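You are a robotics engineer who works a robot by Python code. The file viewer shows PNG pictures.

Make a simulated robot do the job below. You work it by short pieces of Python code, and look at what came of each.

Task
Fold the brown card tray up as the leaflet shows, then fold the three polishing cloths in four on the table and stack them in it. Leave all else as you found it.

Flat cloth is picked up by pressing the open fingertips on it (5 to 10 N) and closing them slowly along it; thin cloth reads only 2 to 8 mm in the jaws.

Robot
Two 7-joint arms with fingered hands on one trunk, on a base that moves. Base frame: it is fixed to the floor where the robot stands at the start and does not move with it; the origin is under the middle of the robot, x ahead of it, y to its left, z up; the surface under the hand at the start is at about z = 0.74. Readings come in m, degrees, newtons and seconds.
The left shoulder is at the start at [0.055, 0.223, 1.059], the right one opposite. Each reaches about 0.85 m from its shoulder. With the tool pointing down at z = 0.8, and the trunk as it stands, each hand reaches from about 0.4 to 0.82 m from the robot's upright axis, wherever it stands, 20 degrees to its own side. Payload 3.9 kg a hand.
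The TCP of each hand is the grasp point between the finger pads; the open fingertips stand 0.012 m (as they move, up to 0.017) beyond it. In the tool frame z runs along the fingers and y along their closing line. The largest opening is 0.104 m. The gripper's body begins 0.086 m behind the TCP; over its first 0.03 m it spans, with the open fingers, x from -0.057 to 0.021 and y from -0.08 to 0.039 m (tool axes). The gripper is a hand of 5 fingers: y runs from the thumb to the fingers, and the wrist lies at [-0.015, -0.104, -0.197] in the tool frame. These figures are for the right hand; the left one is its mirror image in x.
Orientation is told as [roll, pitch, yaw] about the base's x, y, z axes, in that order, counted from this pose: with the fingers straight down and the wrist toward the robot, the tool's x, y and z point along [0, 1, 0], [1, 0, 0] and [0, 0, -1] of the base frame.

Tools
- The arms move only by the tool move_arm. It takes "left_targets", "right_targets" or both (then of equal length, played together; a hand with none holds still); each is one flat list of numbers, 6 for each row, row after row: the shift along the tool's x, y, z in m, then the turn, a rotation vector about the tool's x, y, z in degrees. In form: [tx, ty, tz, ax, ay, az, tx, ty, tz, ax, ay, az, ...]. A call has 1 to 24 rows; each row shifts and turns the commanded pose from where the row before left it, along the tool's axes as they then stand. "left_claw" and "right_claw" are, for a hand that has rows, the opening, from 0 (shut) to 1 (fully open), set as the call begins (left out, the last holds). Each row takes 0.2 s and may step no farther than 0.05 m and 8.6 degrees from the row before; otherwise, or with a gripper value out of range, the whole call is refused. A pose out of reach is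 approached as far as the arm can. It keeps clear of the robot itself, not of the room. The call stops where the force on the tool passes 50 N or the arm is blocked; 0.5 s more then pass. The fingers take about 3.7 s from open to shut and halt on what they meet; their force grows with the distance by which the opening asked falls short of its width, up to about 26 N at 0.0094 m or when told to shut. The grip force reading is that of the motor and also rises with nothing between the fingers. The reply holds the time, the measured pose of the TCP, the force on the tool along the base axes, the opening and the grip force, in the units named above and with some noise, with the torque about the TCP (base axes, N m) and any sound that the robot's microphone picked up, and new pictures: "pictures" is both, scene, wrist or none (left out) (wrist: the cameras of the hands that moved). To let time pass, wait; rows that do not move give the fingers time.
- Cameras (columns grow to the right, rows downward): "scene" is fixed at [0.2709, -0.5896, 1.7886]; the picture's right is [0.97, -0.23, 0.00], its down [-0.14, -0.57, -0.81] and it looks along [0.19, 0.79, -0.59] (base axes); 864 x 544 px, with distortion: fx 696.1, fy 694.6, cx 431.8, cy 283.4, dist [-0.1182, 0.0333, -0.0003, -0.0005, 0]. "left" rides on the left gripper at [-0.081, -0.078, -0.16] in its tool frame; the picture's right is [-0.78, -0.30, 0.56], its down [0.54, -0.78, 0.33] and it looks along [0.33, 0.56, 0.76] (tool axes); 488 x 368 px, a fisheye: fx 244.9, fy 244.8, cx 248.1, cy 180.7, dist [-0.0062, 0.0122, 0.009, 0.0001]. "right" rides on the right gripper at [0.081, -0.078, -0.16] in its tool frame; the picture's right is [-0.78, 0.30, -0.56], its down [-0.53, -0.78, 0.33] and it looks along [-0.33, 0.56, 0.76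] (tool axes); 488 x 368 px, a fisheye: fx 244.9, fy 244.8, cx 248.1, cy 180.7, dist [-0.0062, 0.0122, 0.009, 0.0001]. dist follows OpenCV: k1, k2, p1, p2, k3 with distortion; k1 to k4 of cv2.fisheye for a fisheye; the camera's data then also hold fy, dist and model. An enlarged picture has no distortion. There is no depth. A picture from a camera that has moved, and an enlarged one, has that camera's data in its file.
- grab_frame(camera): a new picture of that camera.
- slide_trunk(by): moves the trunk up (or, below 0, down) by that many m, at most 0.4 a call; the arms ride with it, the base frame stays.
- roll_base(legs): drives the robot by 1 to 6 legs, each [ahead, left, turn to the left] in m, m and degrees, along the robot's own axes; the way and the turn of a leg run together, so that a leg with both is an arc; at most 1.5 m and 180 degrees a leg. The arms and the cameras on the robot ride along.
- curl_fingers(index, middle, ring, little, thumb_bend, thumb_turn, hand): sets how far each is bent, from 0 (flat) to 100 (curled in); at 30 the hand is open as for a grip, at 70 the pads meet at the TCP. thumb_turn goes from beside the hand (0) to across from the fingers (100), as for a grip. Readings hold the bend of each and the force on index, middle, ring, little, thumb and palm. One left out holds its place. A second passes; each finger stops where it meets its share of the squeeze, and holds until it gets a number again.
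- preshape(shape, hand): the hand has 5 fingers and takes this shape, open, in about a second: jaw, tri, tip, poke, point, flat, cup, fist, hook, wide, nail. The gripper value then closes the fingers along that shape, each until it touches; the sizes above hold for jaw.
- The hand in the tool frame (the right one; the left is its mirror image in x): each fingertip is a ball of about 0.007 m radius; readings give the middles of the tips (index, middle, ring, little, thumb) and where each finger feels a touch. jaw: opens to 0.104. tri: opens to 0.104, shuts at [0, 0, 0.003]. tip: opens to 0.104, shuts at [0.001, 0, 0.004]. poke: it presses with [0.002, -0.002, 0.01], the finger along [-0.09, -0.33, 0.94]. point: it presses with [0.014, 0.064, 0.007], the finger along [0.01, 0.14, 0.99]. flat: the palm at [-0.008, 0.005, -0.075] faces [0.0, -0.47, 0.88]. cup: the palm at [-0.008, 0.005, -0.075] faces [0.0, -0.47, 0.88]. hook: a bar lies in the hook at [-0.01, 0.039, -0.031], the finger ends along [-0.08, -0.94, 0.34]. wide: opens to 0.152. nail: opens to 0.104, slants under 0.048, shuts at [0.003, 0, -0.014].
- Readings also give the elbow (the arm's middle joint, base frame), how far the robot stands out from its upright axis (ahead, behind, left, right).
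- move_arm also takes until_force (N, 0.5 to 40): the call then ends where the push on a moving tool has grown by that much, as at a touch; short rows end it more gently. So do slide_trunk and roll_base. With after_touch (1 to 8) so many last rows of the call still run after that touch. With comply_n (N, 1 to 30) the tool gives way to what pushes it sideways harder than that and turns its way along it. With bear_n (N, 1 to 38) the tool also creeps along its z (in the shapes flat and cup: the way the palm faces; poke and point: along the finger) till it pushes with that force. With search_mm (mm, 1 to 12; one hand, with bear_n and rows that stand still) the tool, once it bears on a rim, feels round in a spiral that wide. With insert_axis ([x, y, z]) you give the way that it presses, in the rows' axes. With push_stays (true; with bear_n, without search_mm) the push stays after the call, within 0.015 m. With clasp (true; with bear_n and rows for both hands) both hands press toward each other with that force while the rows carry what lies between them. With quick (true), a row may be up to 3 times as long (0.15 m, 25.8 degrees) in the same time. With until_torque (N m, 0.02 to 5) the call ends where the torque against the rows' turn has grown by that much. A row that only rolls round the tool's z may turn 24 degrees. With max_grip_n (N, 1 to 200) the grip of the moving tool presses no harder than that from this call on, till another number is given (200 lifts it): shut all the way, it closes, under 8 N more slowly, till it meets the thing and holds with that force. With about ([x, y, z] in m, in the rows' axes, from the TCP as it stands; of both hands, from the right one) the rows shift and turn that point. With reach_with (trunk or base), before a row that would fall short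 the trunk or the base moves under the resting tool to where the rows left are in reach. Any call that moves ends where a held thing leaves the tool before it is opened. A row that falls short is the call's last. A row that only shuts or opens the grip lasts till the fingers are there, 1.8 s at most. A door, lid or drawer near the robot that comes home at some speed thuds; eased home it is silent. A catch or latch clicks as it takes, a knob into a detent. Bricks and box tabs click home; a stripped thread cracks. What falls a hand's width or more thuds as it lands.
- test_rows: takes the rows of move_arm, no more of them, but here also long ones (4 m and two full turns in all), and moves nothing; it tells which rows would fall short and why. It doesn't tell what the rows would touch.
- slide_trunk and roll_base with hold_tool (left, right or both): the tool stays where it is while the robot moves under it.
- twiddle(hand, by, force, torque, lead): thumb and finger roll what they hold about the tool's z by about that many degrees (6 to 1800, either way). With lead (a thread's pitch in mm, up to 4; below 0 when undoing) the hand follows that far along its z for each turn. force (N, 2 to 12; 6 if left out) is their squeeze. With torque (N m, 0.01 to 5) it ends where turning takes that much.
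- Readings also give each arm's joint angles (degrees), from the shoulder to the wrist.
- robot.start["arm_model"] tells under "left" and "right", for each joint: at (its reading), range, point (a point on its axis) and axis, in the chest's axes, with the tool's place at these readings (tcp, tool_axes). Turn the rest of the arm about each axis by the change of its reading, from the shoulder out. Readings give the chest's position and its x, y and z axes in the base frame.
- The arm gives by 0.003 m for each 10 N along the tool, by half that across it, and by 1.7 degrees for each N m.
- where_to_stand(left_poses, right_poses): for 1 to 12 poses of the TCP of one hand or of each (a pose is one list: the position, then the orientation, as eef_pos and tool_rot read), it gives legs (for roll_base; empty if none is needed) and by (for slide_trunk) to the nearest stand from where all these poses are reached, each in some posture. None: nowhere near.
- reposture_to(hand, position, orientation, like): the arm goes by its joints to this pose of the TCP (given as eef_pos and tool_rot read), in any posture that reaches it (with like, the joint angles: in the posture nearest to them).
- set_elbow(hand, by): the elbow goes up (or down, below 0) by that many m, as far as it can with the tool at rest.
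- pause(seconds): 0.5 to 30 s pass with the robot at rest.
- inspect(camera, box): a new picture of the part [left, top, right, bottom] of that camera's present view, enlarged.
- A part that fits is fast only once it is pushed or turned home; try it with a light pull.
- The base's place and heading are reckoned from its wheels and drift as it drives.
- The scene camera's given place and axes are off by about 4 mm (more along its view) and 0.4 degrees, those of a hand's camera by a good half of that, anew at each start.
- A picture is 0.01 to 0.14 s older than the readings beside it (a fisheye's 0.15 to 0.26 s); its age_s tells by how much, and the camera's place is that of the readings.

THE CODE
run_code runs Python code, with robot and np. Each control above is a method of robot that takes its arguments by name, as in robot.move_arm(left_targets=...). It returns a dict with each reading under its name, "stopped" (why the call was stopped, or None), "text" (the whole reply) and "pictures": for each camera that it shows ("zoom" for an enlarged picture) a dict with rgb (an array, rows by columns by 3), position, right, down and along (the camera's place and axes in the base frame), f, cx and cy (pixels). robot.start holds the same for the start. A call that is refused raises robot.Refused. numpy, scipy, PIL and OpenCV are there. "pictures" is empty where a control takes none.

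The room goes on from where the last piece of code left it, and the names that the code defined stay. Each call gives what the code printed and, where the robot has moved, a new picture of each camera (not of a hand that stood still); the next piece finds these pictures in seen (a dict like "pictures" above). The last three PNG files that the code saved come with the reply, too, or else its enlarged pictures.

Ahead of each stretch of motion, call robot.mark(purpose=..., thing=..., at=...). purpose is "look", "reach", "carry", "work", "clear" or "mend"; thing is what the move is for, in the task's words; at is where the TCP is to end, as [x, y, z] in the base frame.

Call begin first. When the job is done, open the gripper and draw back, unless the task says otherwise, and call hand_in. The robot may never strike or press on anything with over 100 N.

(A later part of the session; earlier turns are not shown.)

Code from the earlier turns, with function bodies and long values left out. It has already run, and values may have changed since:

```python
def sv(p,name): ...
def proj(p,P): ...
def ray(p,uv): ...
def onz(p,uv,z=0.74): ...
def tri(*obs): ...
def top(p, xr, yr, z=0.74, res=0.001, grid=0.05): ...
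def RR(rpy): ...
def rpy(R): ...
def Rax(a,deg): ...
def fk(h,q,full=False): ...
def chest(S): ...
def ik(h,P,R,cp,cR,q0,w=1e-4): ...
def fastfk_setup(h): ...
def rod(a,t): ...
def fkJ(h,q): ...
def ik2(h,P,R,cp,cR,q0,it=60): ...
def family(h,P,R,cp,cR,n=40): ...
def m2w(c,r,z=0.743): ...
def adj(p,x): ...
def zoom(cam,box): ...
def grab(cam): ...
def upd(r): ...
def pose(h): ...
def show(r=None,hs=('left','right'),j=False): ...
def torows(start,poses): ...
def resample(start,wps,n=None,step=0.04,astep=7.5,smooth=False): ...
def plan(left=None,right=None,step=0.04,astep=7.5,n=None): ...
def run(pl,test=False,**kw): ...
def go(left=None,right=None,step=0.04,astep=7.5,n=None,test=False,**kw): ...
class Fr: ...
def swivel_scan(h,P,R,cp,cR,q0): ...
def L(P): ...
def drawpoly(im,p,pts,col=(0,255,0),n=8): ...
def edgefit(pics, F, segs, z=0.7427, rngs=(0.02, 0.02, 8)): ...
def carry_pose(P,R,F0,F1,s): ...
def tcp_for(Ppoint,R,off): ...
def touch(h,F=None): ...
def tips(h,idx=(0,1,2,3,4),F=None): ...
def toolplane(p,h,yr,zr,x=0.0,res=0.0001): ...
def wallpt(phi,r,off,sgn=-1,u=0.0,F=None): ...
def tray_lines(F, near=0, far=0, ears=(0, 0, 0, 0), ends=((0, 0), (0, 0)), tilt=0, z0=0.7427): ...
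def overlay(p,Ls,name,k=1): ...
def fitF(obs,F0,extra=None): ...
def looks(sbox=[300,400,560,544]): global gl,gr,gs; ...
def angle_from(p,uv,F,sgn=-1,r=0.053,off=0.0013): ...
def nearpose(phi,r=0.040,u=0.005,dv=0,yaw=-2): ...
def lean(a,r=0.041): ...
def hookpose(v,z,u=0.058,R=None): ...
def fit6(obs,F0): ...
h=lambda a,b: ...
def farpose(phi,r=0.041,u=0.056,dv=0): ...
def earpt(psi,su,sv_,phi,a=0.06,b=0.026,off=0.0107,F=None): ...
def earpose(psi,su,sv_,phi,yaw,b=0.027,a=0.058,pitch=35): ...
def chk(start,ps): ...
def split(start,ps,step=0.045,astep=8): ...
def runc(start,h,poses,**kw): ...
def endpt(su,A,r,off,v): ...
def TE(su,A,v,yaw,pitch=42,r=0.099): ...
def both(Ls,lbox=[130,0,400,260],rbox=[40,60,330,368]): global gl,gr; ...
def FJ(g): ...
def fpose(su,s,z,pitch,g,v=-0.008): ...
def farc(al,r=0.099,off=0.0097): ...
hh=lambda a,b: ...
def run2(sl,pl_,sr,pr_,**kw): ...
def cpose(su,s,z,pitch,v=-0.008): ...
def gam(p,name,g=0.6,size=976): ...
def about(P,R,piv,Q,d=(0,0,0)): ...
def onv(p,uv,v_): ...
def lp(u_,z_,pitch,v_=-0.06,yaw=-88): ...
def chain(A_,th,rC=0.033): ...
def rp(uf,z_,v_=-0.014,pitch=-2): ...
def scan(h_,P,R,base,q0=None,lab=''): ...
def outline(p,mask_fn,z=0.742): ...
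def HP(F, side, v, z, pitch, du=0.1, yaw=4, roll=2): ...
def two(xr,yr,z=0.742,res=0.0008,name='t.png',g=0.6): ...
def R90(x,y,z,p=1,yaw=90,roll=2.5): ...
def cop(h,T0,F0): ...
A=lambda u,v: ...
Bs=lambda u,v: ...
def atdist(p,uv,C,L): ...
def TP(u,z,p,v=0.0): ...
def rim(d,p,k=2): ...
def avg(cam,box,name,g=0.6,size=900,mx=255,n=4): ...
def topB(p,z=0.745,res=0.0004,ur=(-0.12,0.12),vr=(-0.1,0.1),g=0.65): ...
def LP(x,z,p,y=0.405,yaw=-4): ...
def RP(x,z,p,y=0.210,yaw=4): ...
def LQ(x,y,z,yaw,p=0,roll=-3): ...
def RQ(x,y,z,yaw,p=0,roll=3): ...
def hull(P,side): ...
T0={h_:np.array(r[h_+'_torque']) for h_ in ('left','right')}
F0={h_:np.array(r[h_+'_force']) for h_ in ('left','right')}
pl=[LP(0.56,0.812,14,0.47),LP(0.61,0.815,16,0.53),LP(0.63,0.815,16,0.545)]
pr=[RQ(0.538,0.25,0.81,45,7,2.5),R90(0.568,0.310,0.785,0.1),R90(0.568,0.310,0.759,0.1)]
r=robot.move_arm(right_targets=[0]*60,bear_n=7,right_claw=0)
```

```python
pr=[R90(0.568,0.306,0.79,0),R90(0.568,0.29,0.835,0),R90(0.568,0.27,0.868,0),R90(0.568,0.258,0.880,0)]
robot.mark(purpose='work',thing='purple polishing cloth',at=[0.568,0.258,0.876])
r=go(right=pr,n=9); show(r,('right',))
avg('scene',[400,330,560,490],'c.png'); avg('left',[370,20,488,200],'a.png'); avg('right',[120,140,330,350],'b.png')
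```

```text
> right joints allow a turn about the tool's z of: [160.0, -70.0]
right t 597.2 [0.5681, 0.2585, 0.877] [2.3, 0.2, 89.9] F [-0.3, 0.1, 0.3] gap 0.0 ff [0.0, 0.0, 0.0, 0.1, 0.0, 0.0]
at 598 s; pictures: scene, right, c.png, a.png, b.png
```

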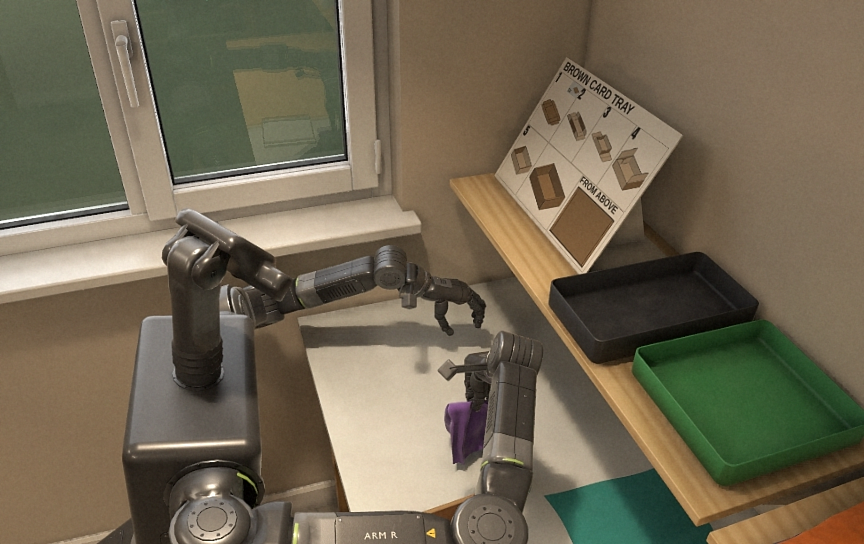

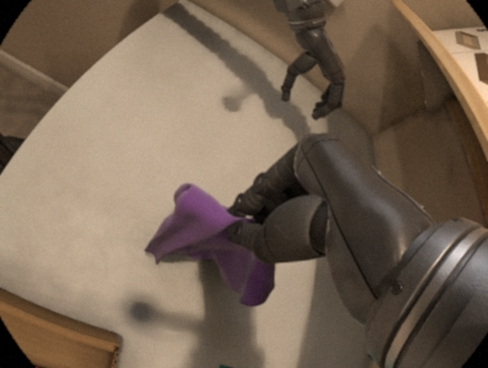

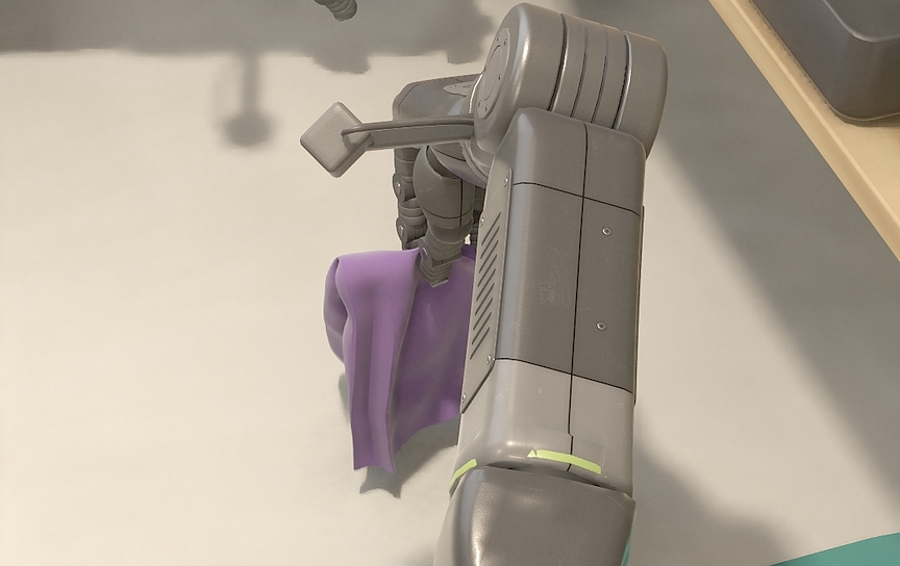

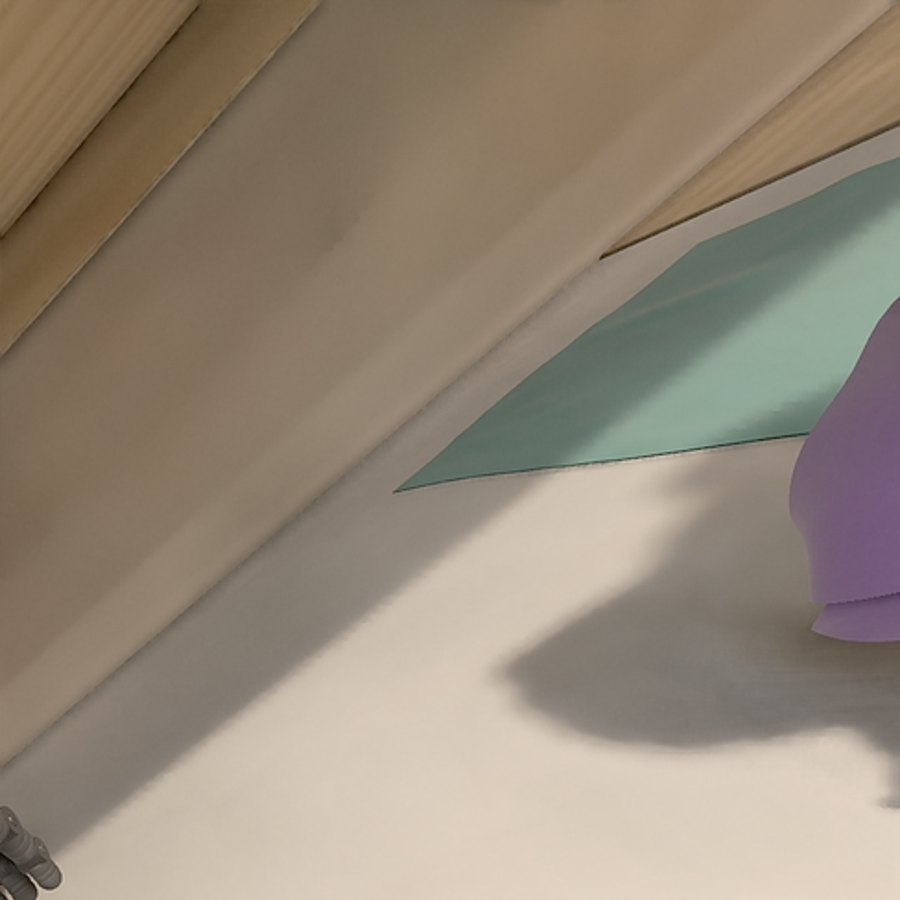

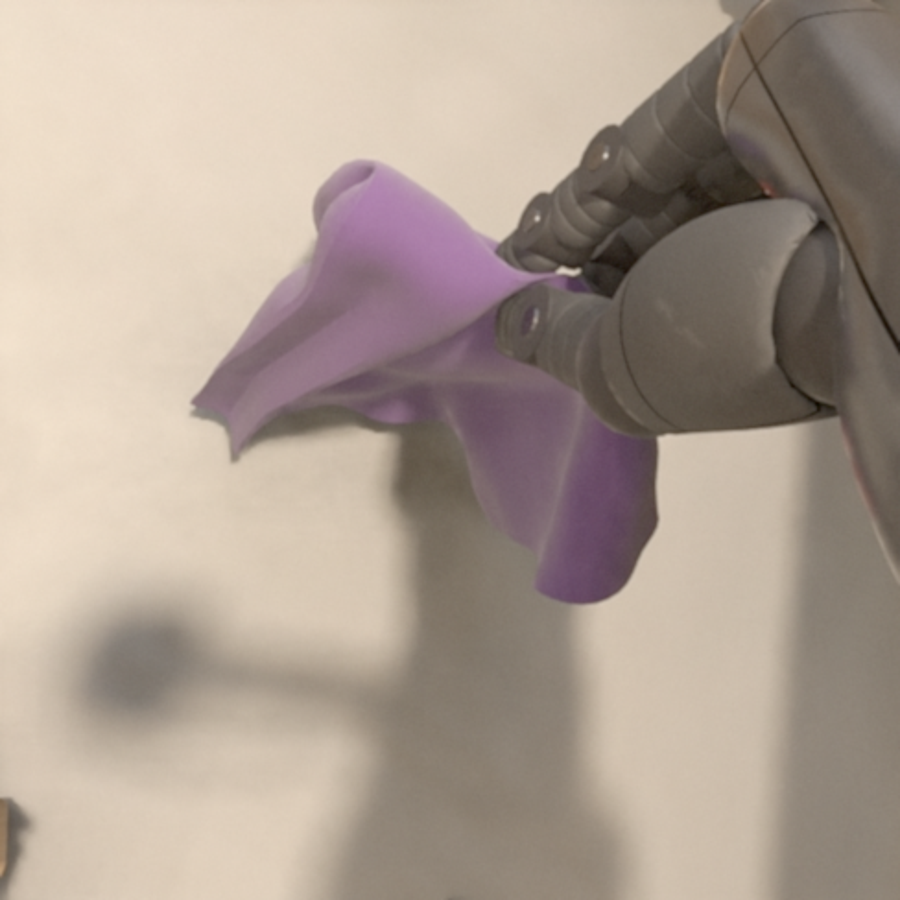

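```python
W=[(0.285,0.858,-3),(0.315,0.834,-7),(0.345,0.80,-11),(0.364,0.773,-14),(0.373,0.764,-15)]
pr=[R90(0.568,y,z,p) for y,z,p in W]
robot.mark(purpose='work',thing='purple polishing cloth',at=[0.568,0.373,0.764])
r=go(right=pr,n=12); show(r,('right',))
avg('scene',[400,330,560,490],'c.png'); avg('left',[370,100,488,300],'a.png'); avg('right',[120,140,330,368],'b.png')
```

```text
> right joints allow a turn about the tool's z of: [60.0, 0.0]
right t 601.1 [0.5672, 0.3727, 0.7638] [2.8, 15.2, 90.2] F [-0.8, -0.1, 1.2] gap 0.0 ff [0.0, 0.0, 0.0, 0.1, 0.1, 0.0]
at 601 s; pictures: scene, right, c.png, a.png, b.png
```

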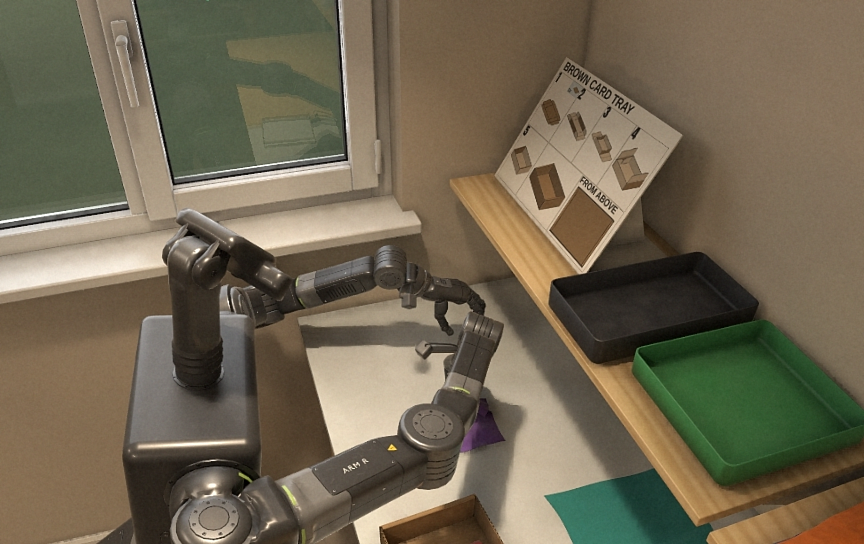

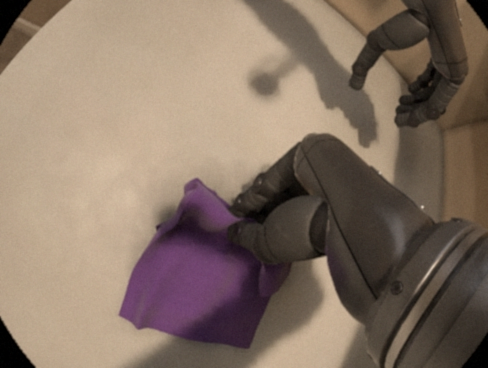

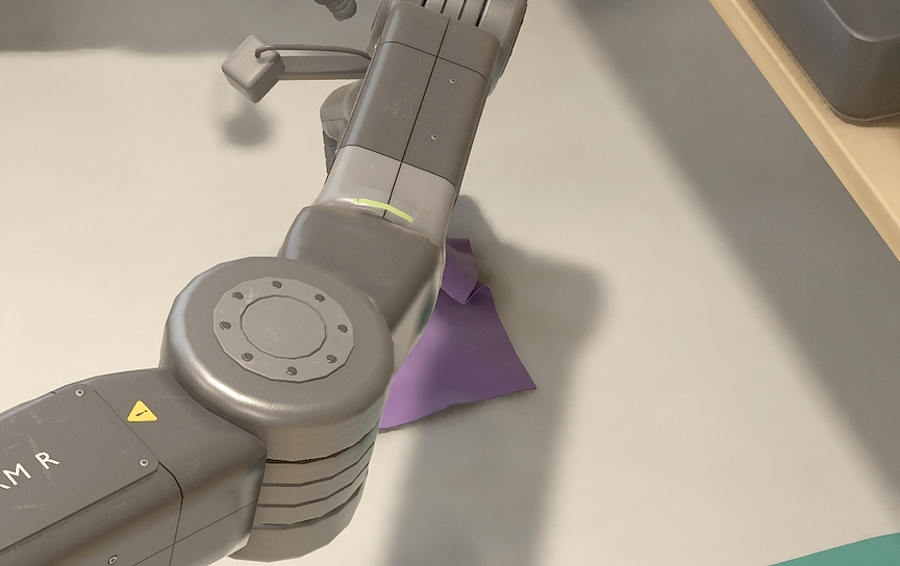

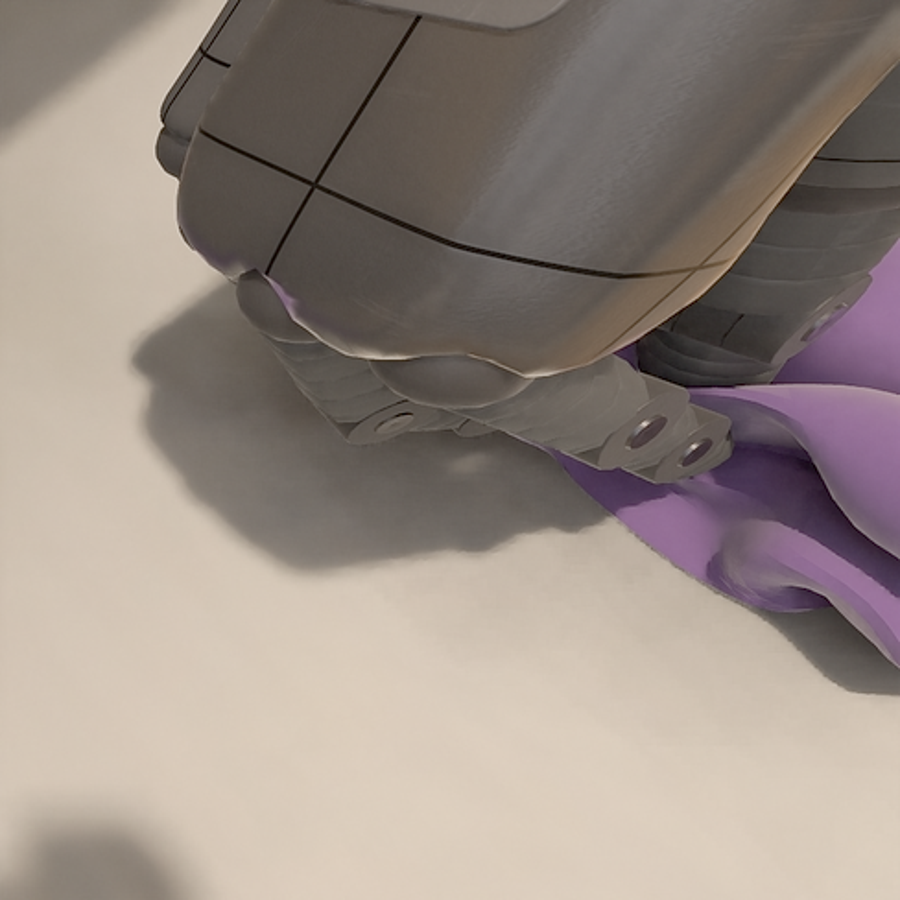

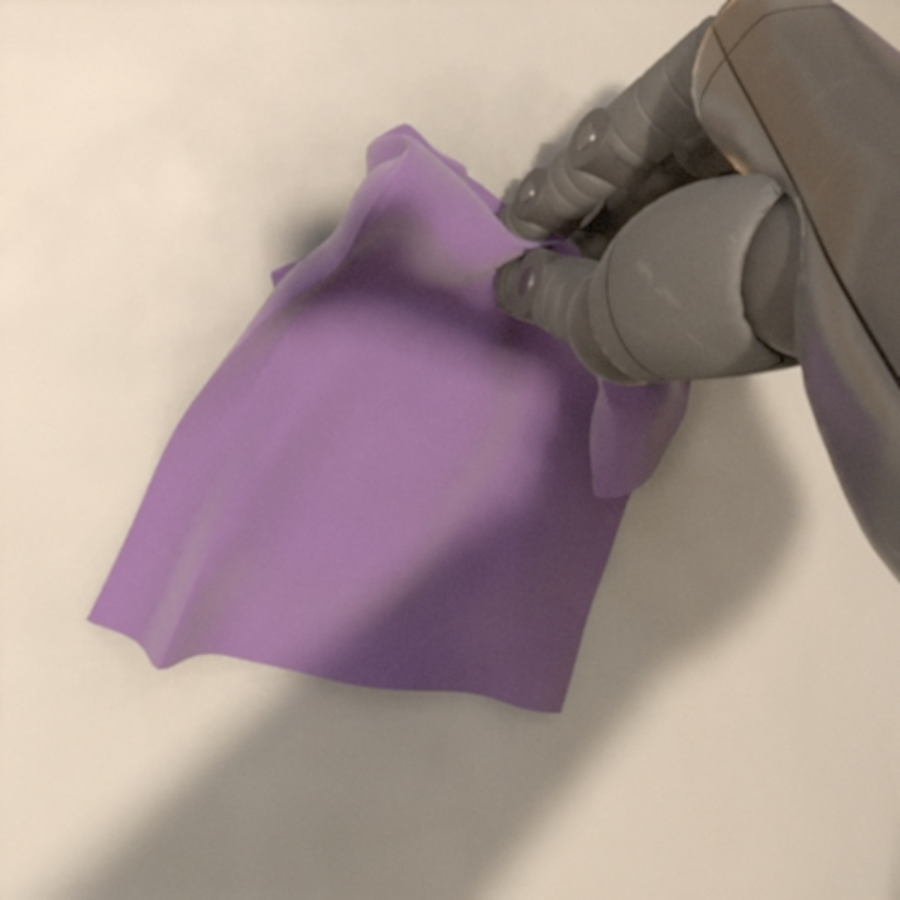

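```python
two((0.48,0.68),(0.23,0.45),res=0.00045)
avg('right',[140,165,240,265],'b.png')
avg('left',[428,190,488,300],'a.png')
```

```text
at 601 s; pictures: t.png, b.png, a.png
```

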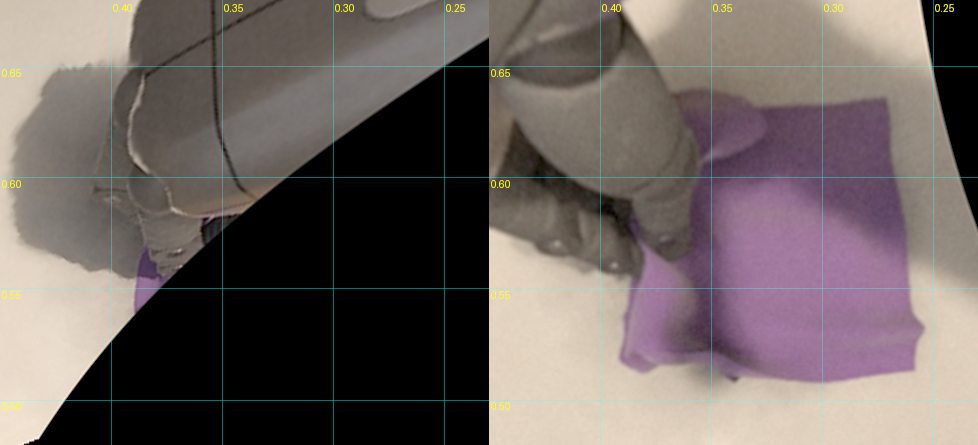

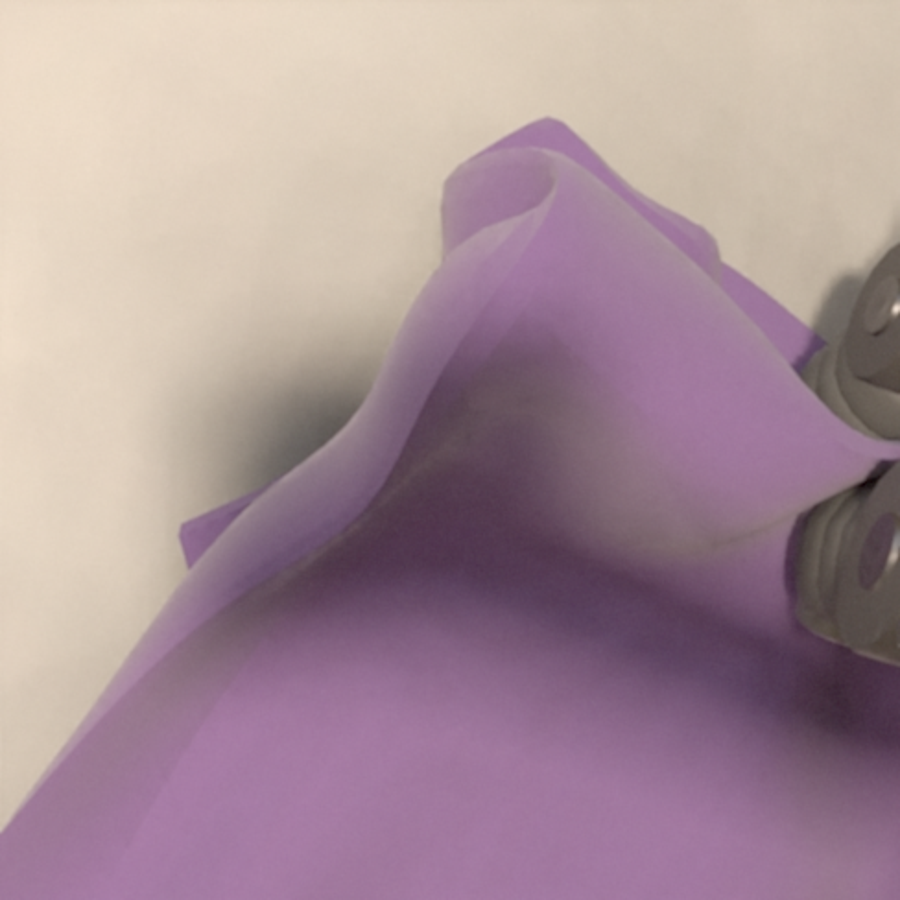

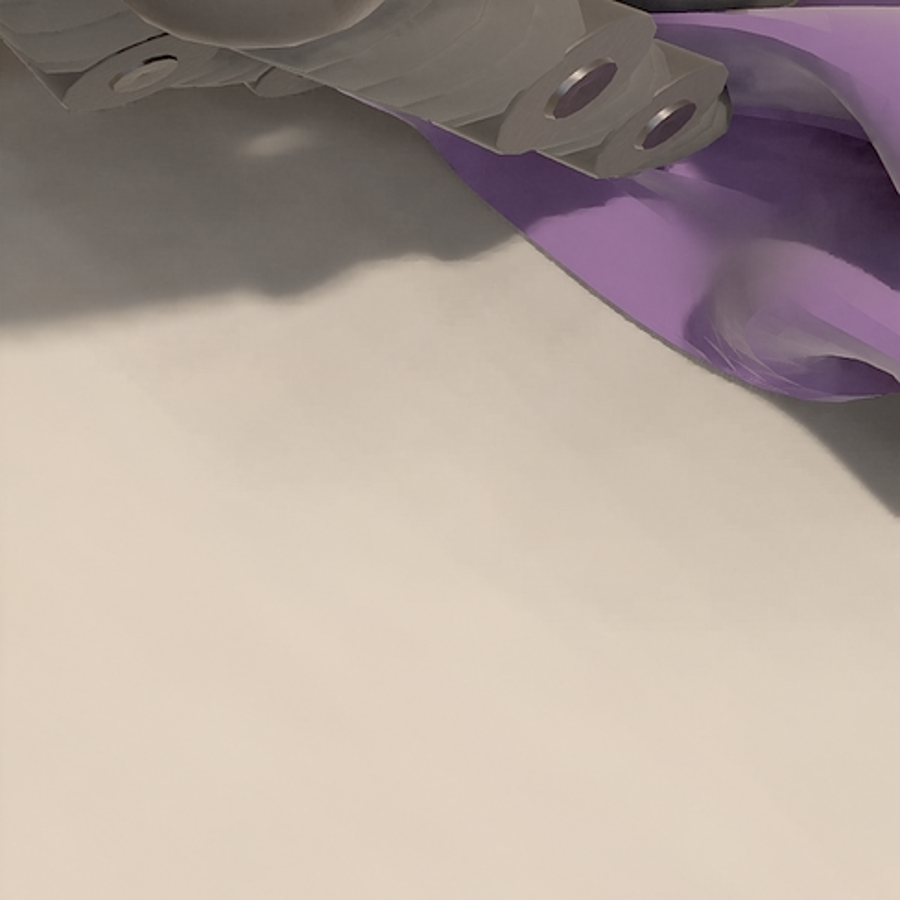

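```python
W=[(0.385,0.79,-11),(0.398,0.83,-6),(0.408,0.868,-1),(0.405,0.886,2)]
pr=[R90(0.568,y,z,p) for y,z,p in W]
W2=[(0.385,0.874,5),(0.345,0.852,9),(0.305,0.826,13),(0.268,0.795,17),(0.245,0.773,20),(0.228,0.766,20)]
t=go(right=pr+[R90(0.568,y,z,p) for y,z,p in W2],n=22,test=True)
robot.mark(purpose='mend',thing='purple polishing cloth',at=[0.568,0.405,0.886])
if 'every row' in t['text']:
    r=go(right=pr,n=8); show(r,('right',))
    avg('scene',[400,300,560,460],'c.png'); avg('left',[328,80,488,300],'a.png'); avg('right',[120,140,330,368],'b.png')
```

```text
22 rows; test: every row is in reach
right fingertips at the last pose, as now bent (base frame): [[0.561, 0.235, 0.764], [0.581, 0.233, 0.763], [0.595, 0.229, 0.764], [0.611, 0.225, 0.776], [0.568, 0.223, 0.761]]
  > right joints allow a turn about the tool's z of: [70.0, -20.0]
right t 603.4 [0.5675, 0.4049, 0.8859] [2.5, -1.8, 90.3] F [-0.6, 0.0, 0.3] gap 0.0 ff [0.0, 0.1, 0.1, 0.0, 0.0, 0.0]
at 604 s; pictures: scene, right, c.png, a.png, b.png
```

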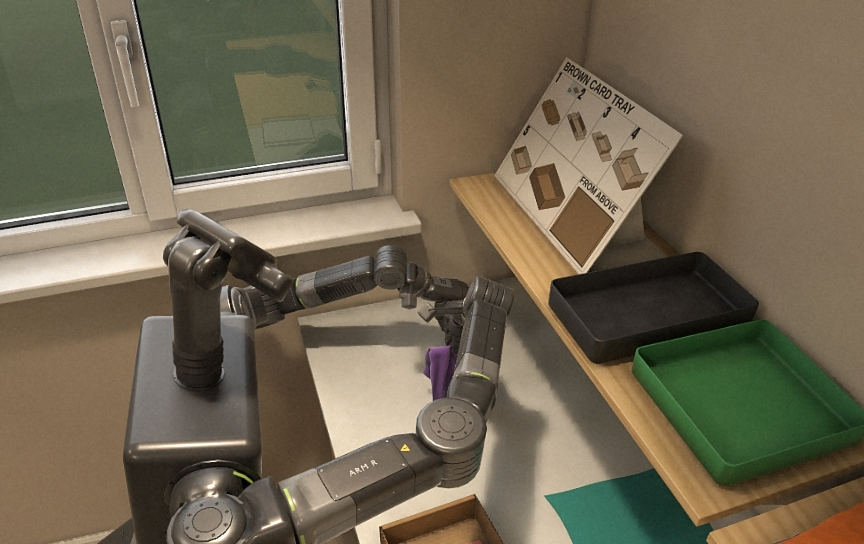

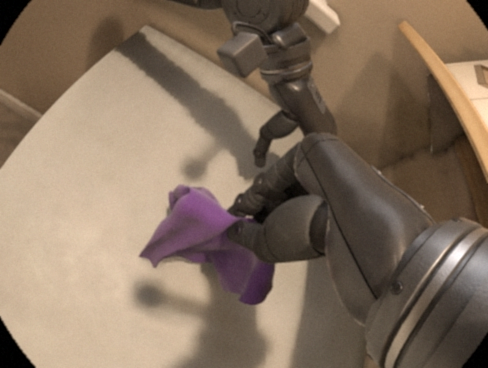

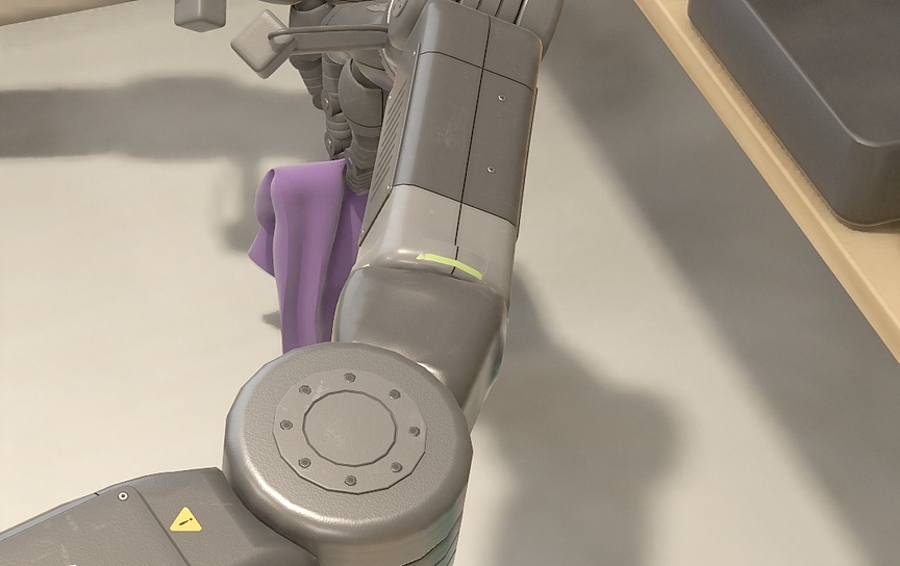

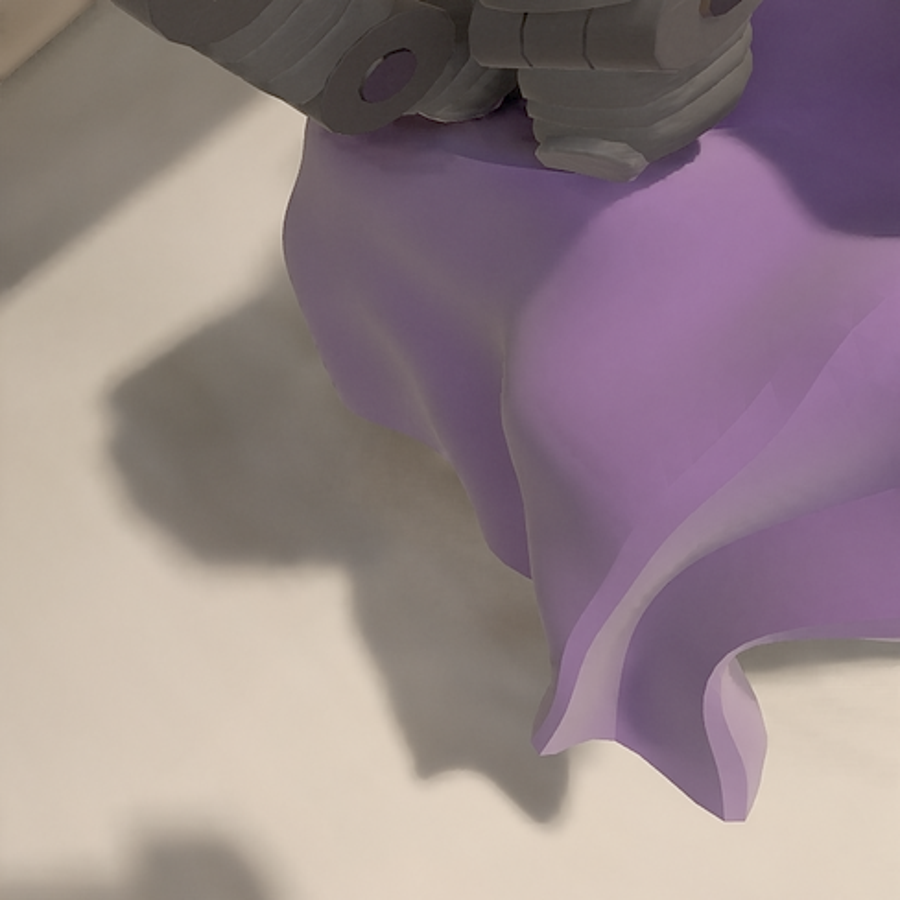

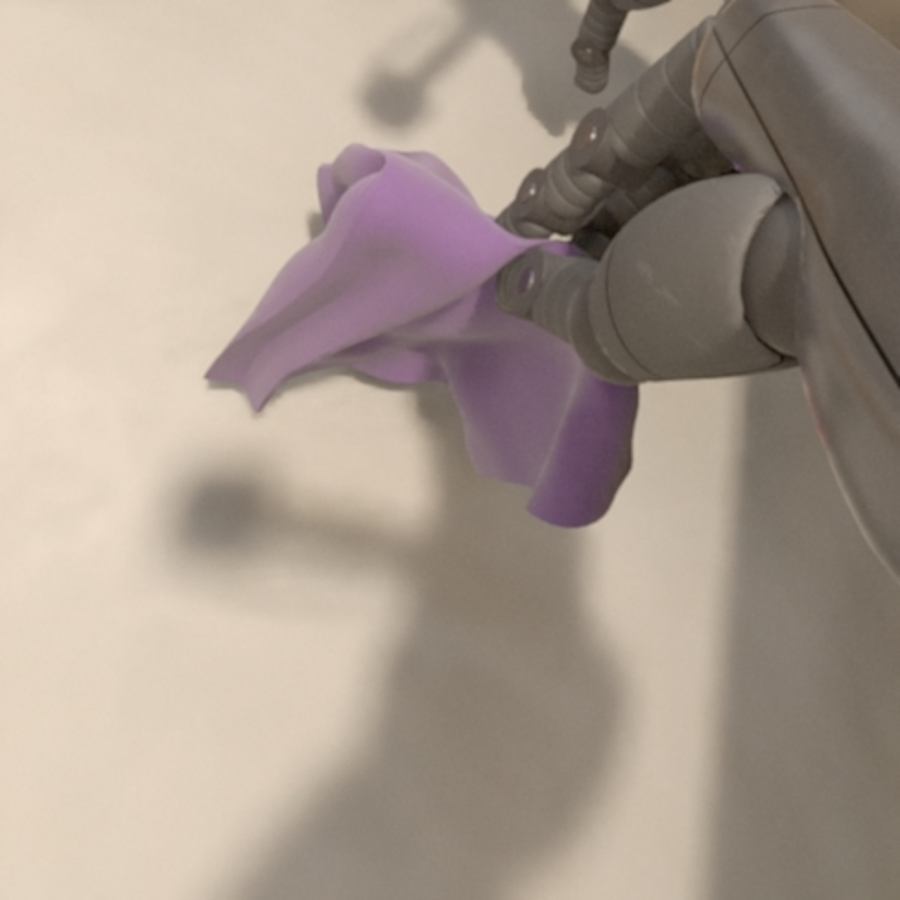

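```python
W2=[(0.385,0.873,5),(0.35,0.861,8),(0.315,0.845,11),(0.28,0.815,15),(0.252,0.784,19),(0.234,0.769,20),(0.224,0.766,20)]
robot.mark(purpose='work',thing='purple polishing cloth',at=[0.568,0.224,0.766])
r=go(right=[R90(0.568,y,z,p) for y,z,p in W2],n=16); show(r,('right',))
two((0.48,0.68),(0.18,0.42),res=0.0005)
avg('scene',[400,360,560,520],'c.png'); avg('right',[120,100,330,310],'b.png')
```

```text
> right joints allow a turn about the tool's z of: [20.0, -130.0]
right t 607.6 [0.5677, 0.2247, 0.7647] [2.2, -20.2, 89.7] F [-0.4, 0.1, 0.6] gap 0.0 ff [0.0, 0.1, 0.1, 0.1, 0.0, 0.1]
at 608 s; pictures: scene, right, t.png, c.png, b.png
```

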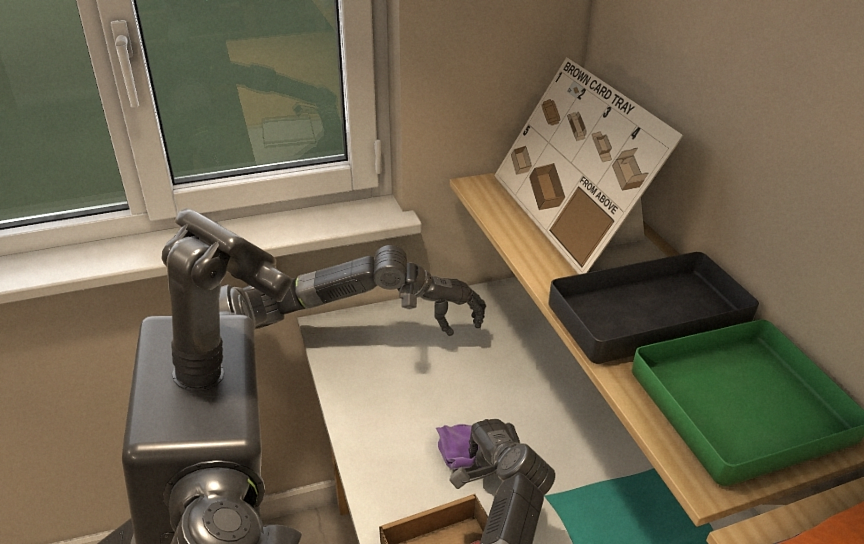

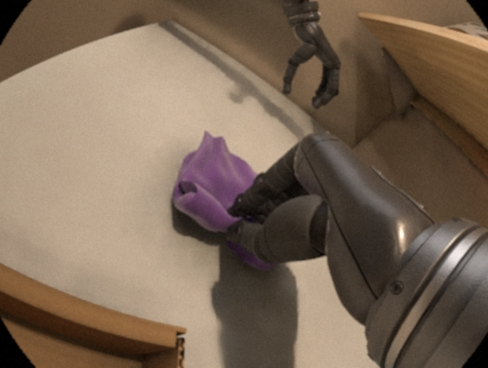

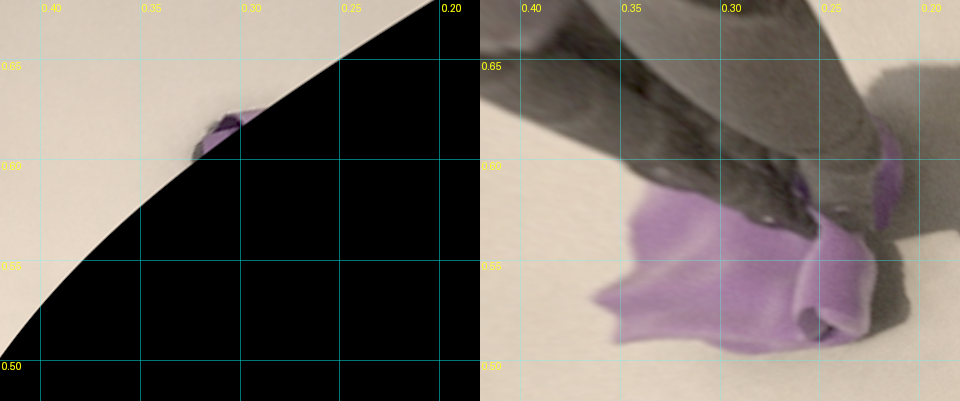

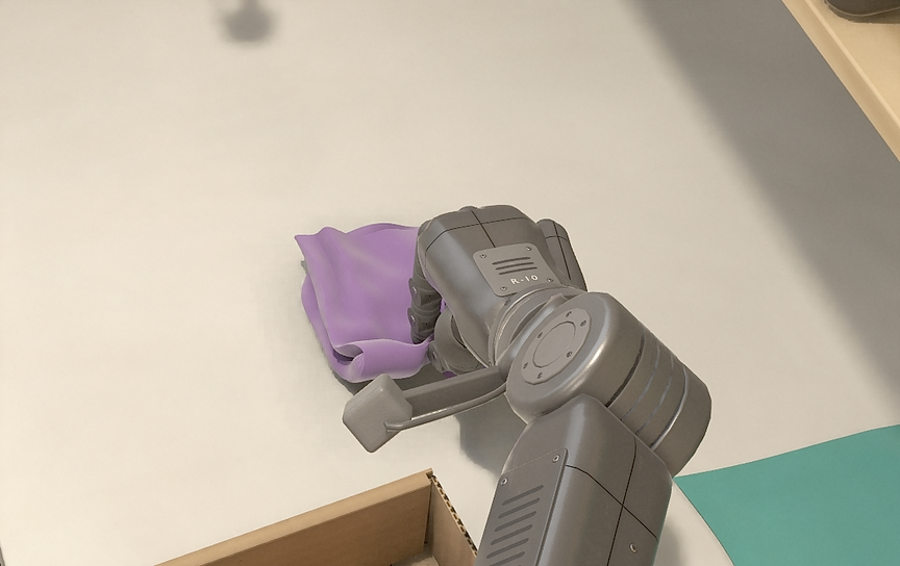

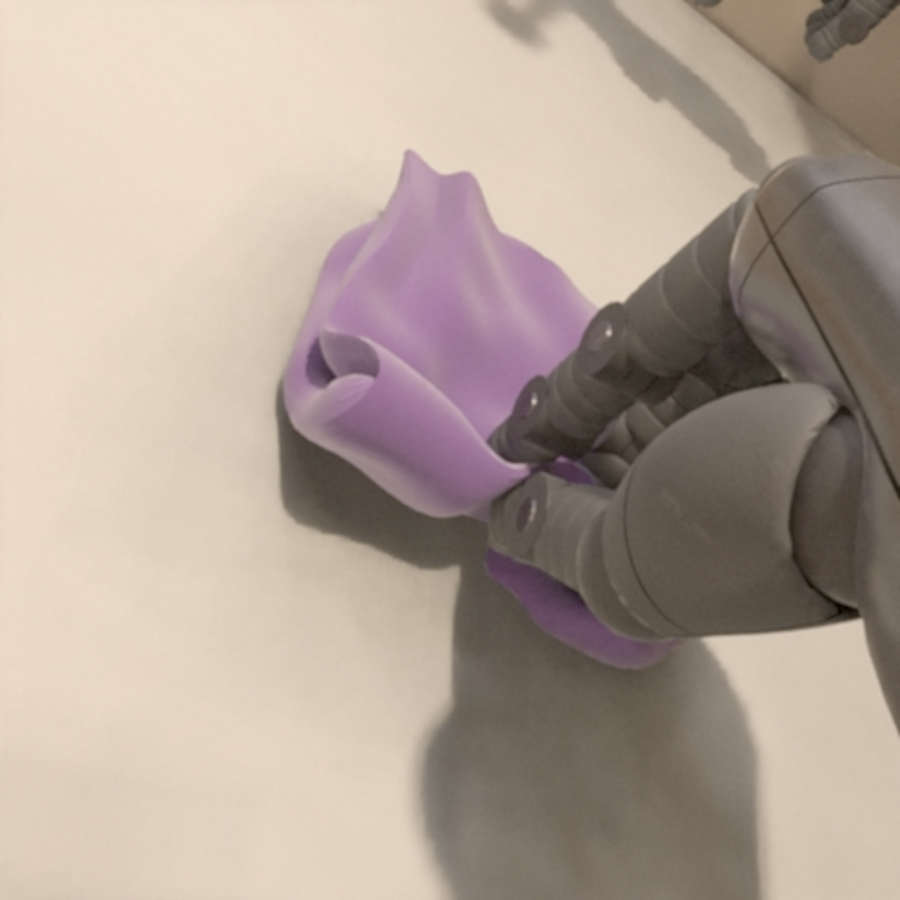

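```python
W=[(0.222,0.766,20),(0.215,0.766,18),(0.207,0.765,15),(0.199,0.765,12),(0.191,0.765,9),(0.184,0.766,7),(0.180,0.772,5),(0.188,0.79,3),(0.207,0.805,1)]
robot.mark(purpose='clear',thing='purple polishing cloth',at=[0.568,0.207,0.805])
r=runc(pose('right'),'right',[R90(0.568,y,z,p) for y,z,p in W],right_claw=0.35); show(r,('right',))
two((0.48,0.68),(0.16,0.40),res=0.0005)
avg('scene',[400,360,560,520],'c.png'); avg('right',[120,100,330,310],'b.png')
```

```text
> right joints allow a turn about the tool's z of: [210.0, -120.0]
right t 610.0 [0.568, 0.2064, 0.8056] [2.5, -1.2, 90.1] F [-0.2, 0.1, 0.1] gap 0.0372 ff [0.0, 0.0, 0.0, 0.0, 0.0, 0.0]
at 610 s; pictures: scene, right, t.png, c.png, b.png
```

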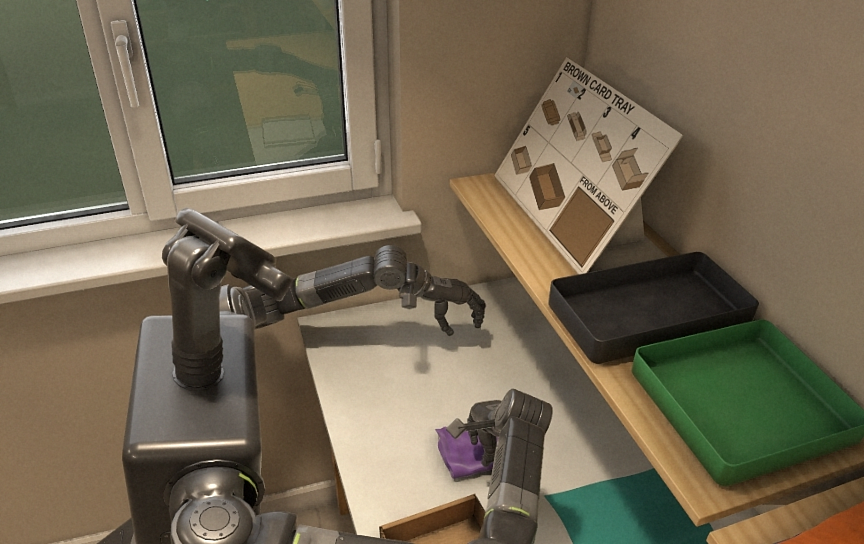

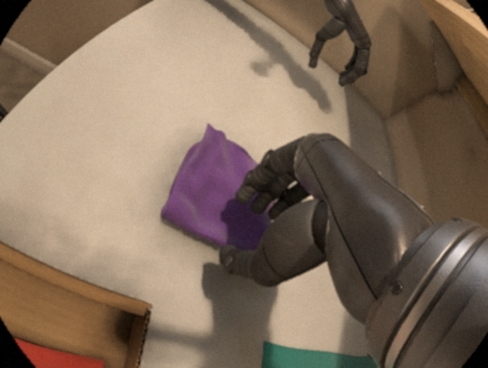

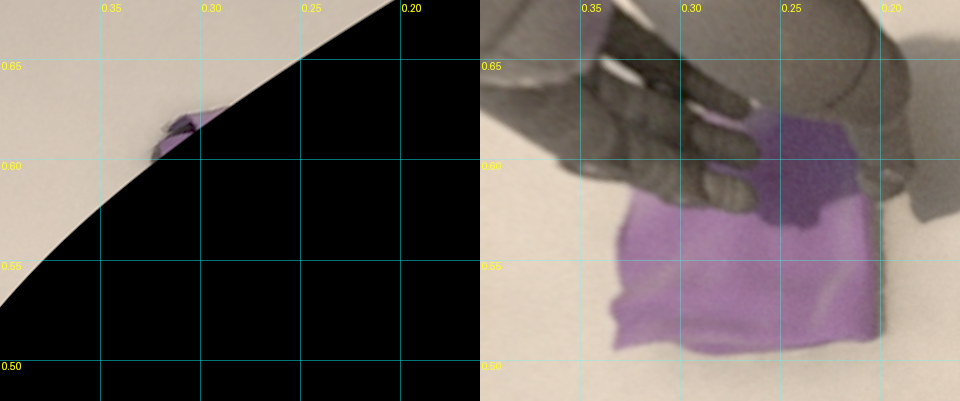

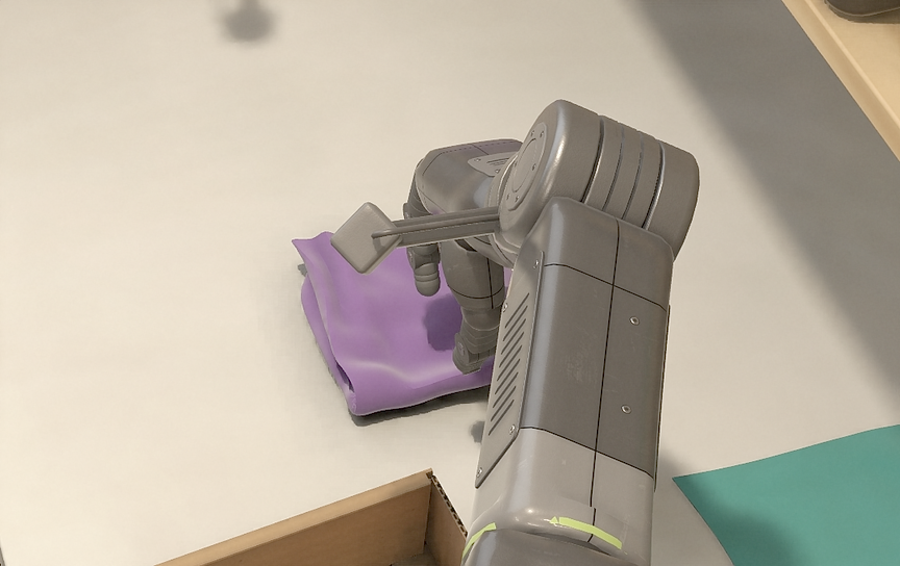

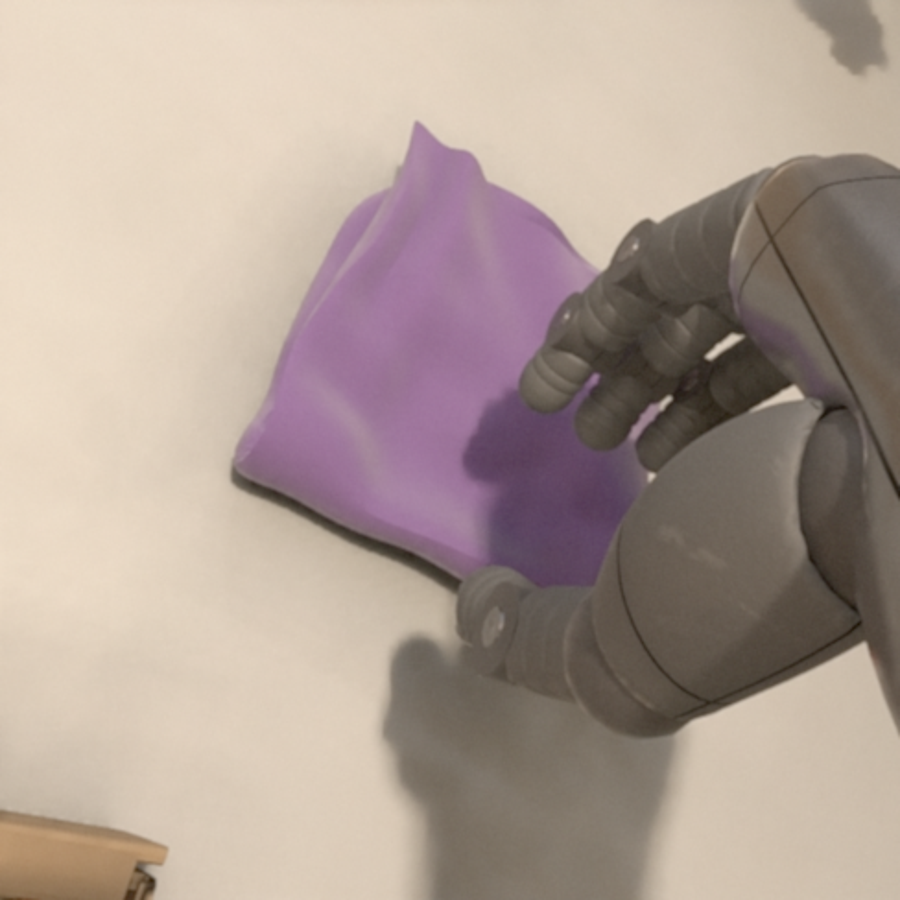

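```python
avg('scene',[428,415,488,485],'a.png')
avg('left',[438,130,488,220],'b.png')
avg('right',[170,112,240,182],'c.png')
```

```text
at 610 s; pictures: a.png, b.png, c.png
```

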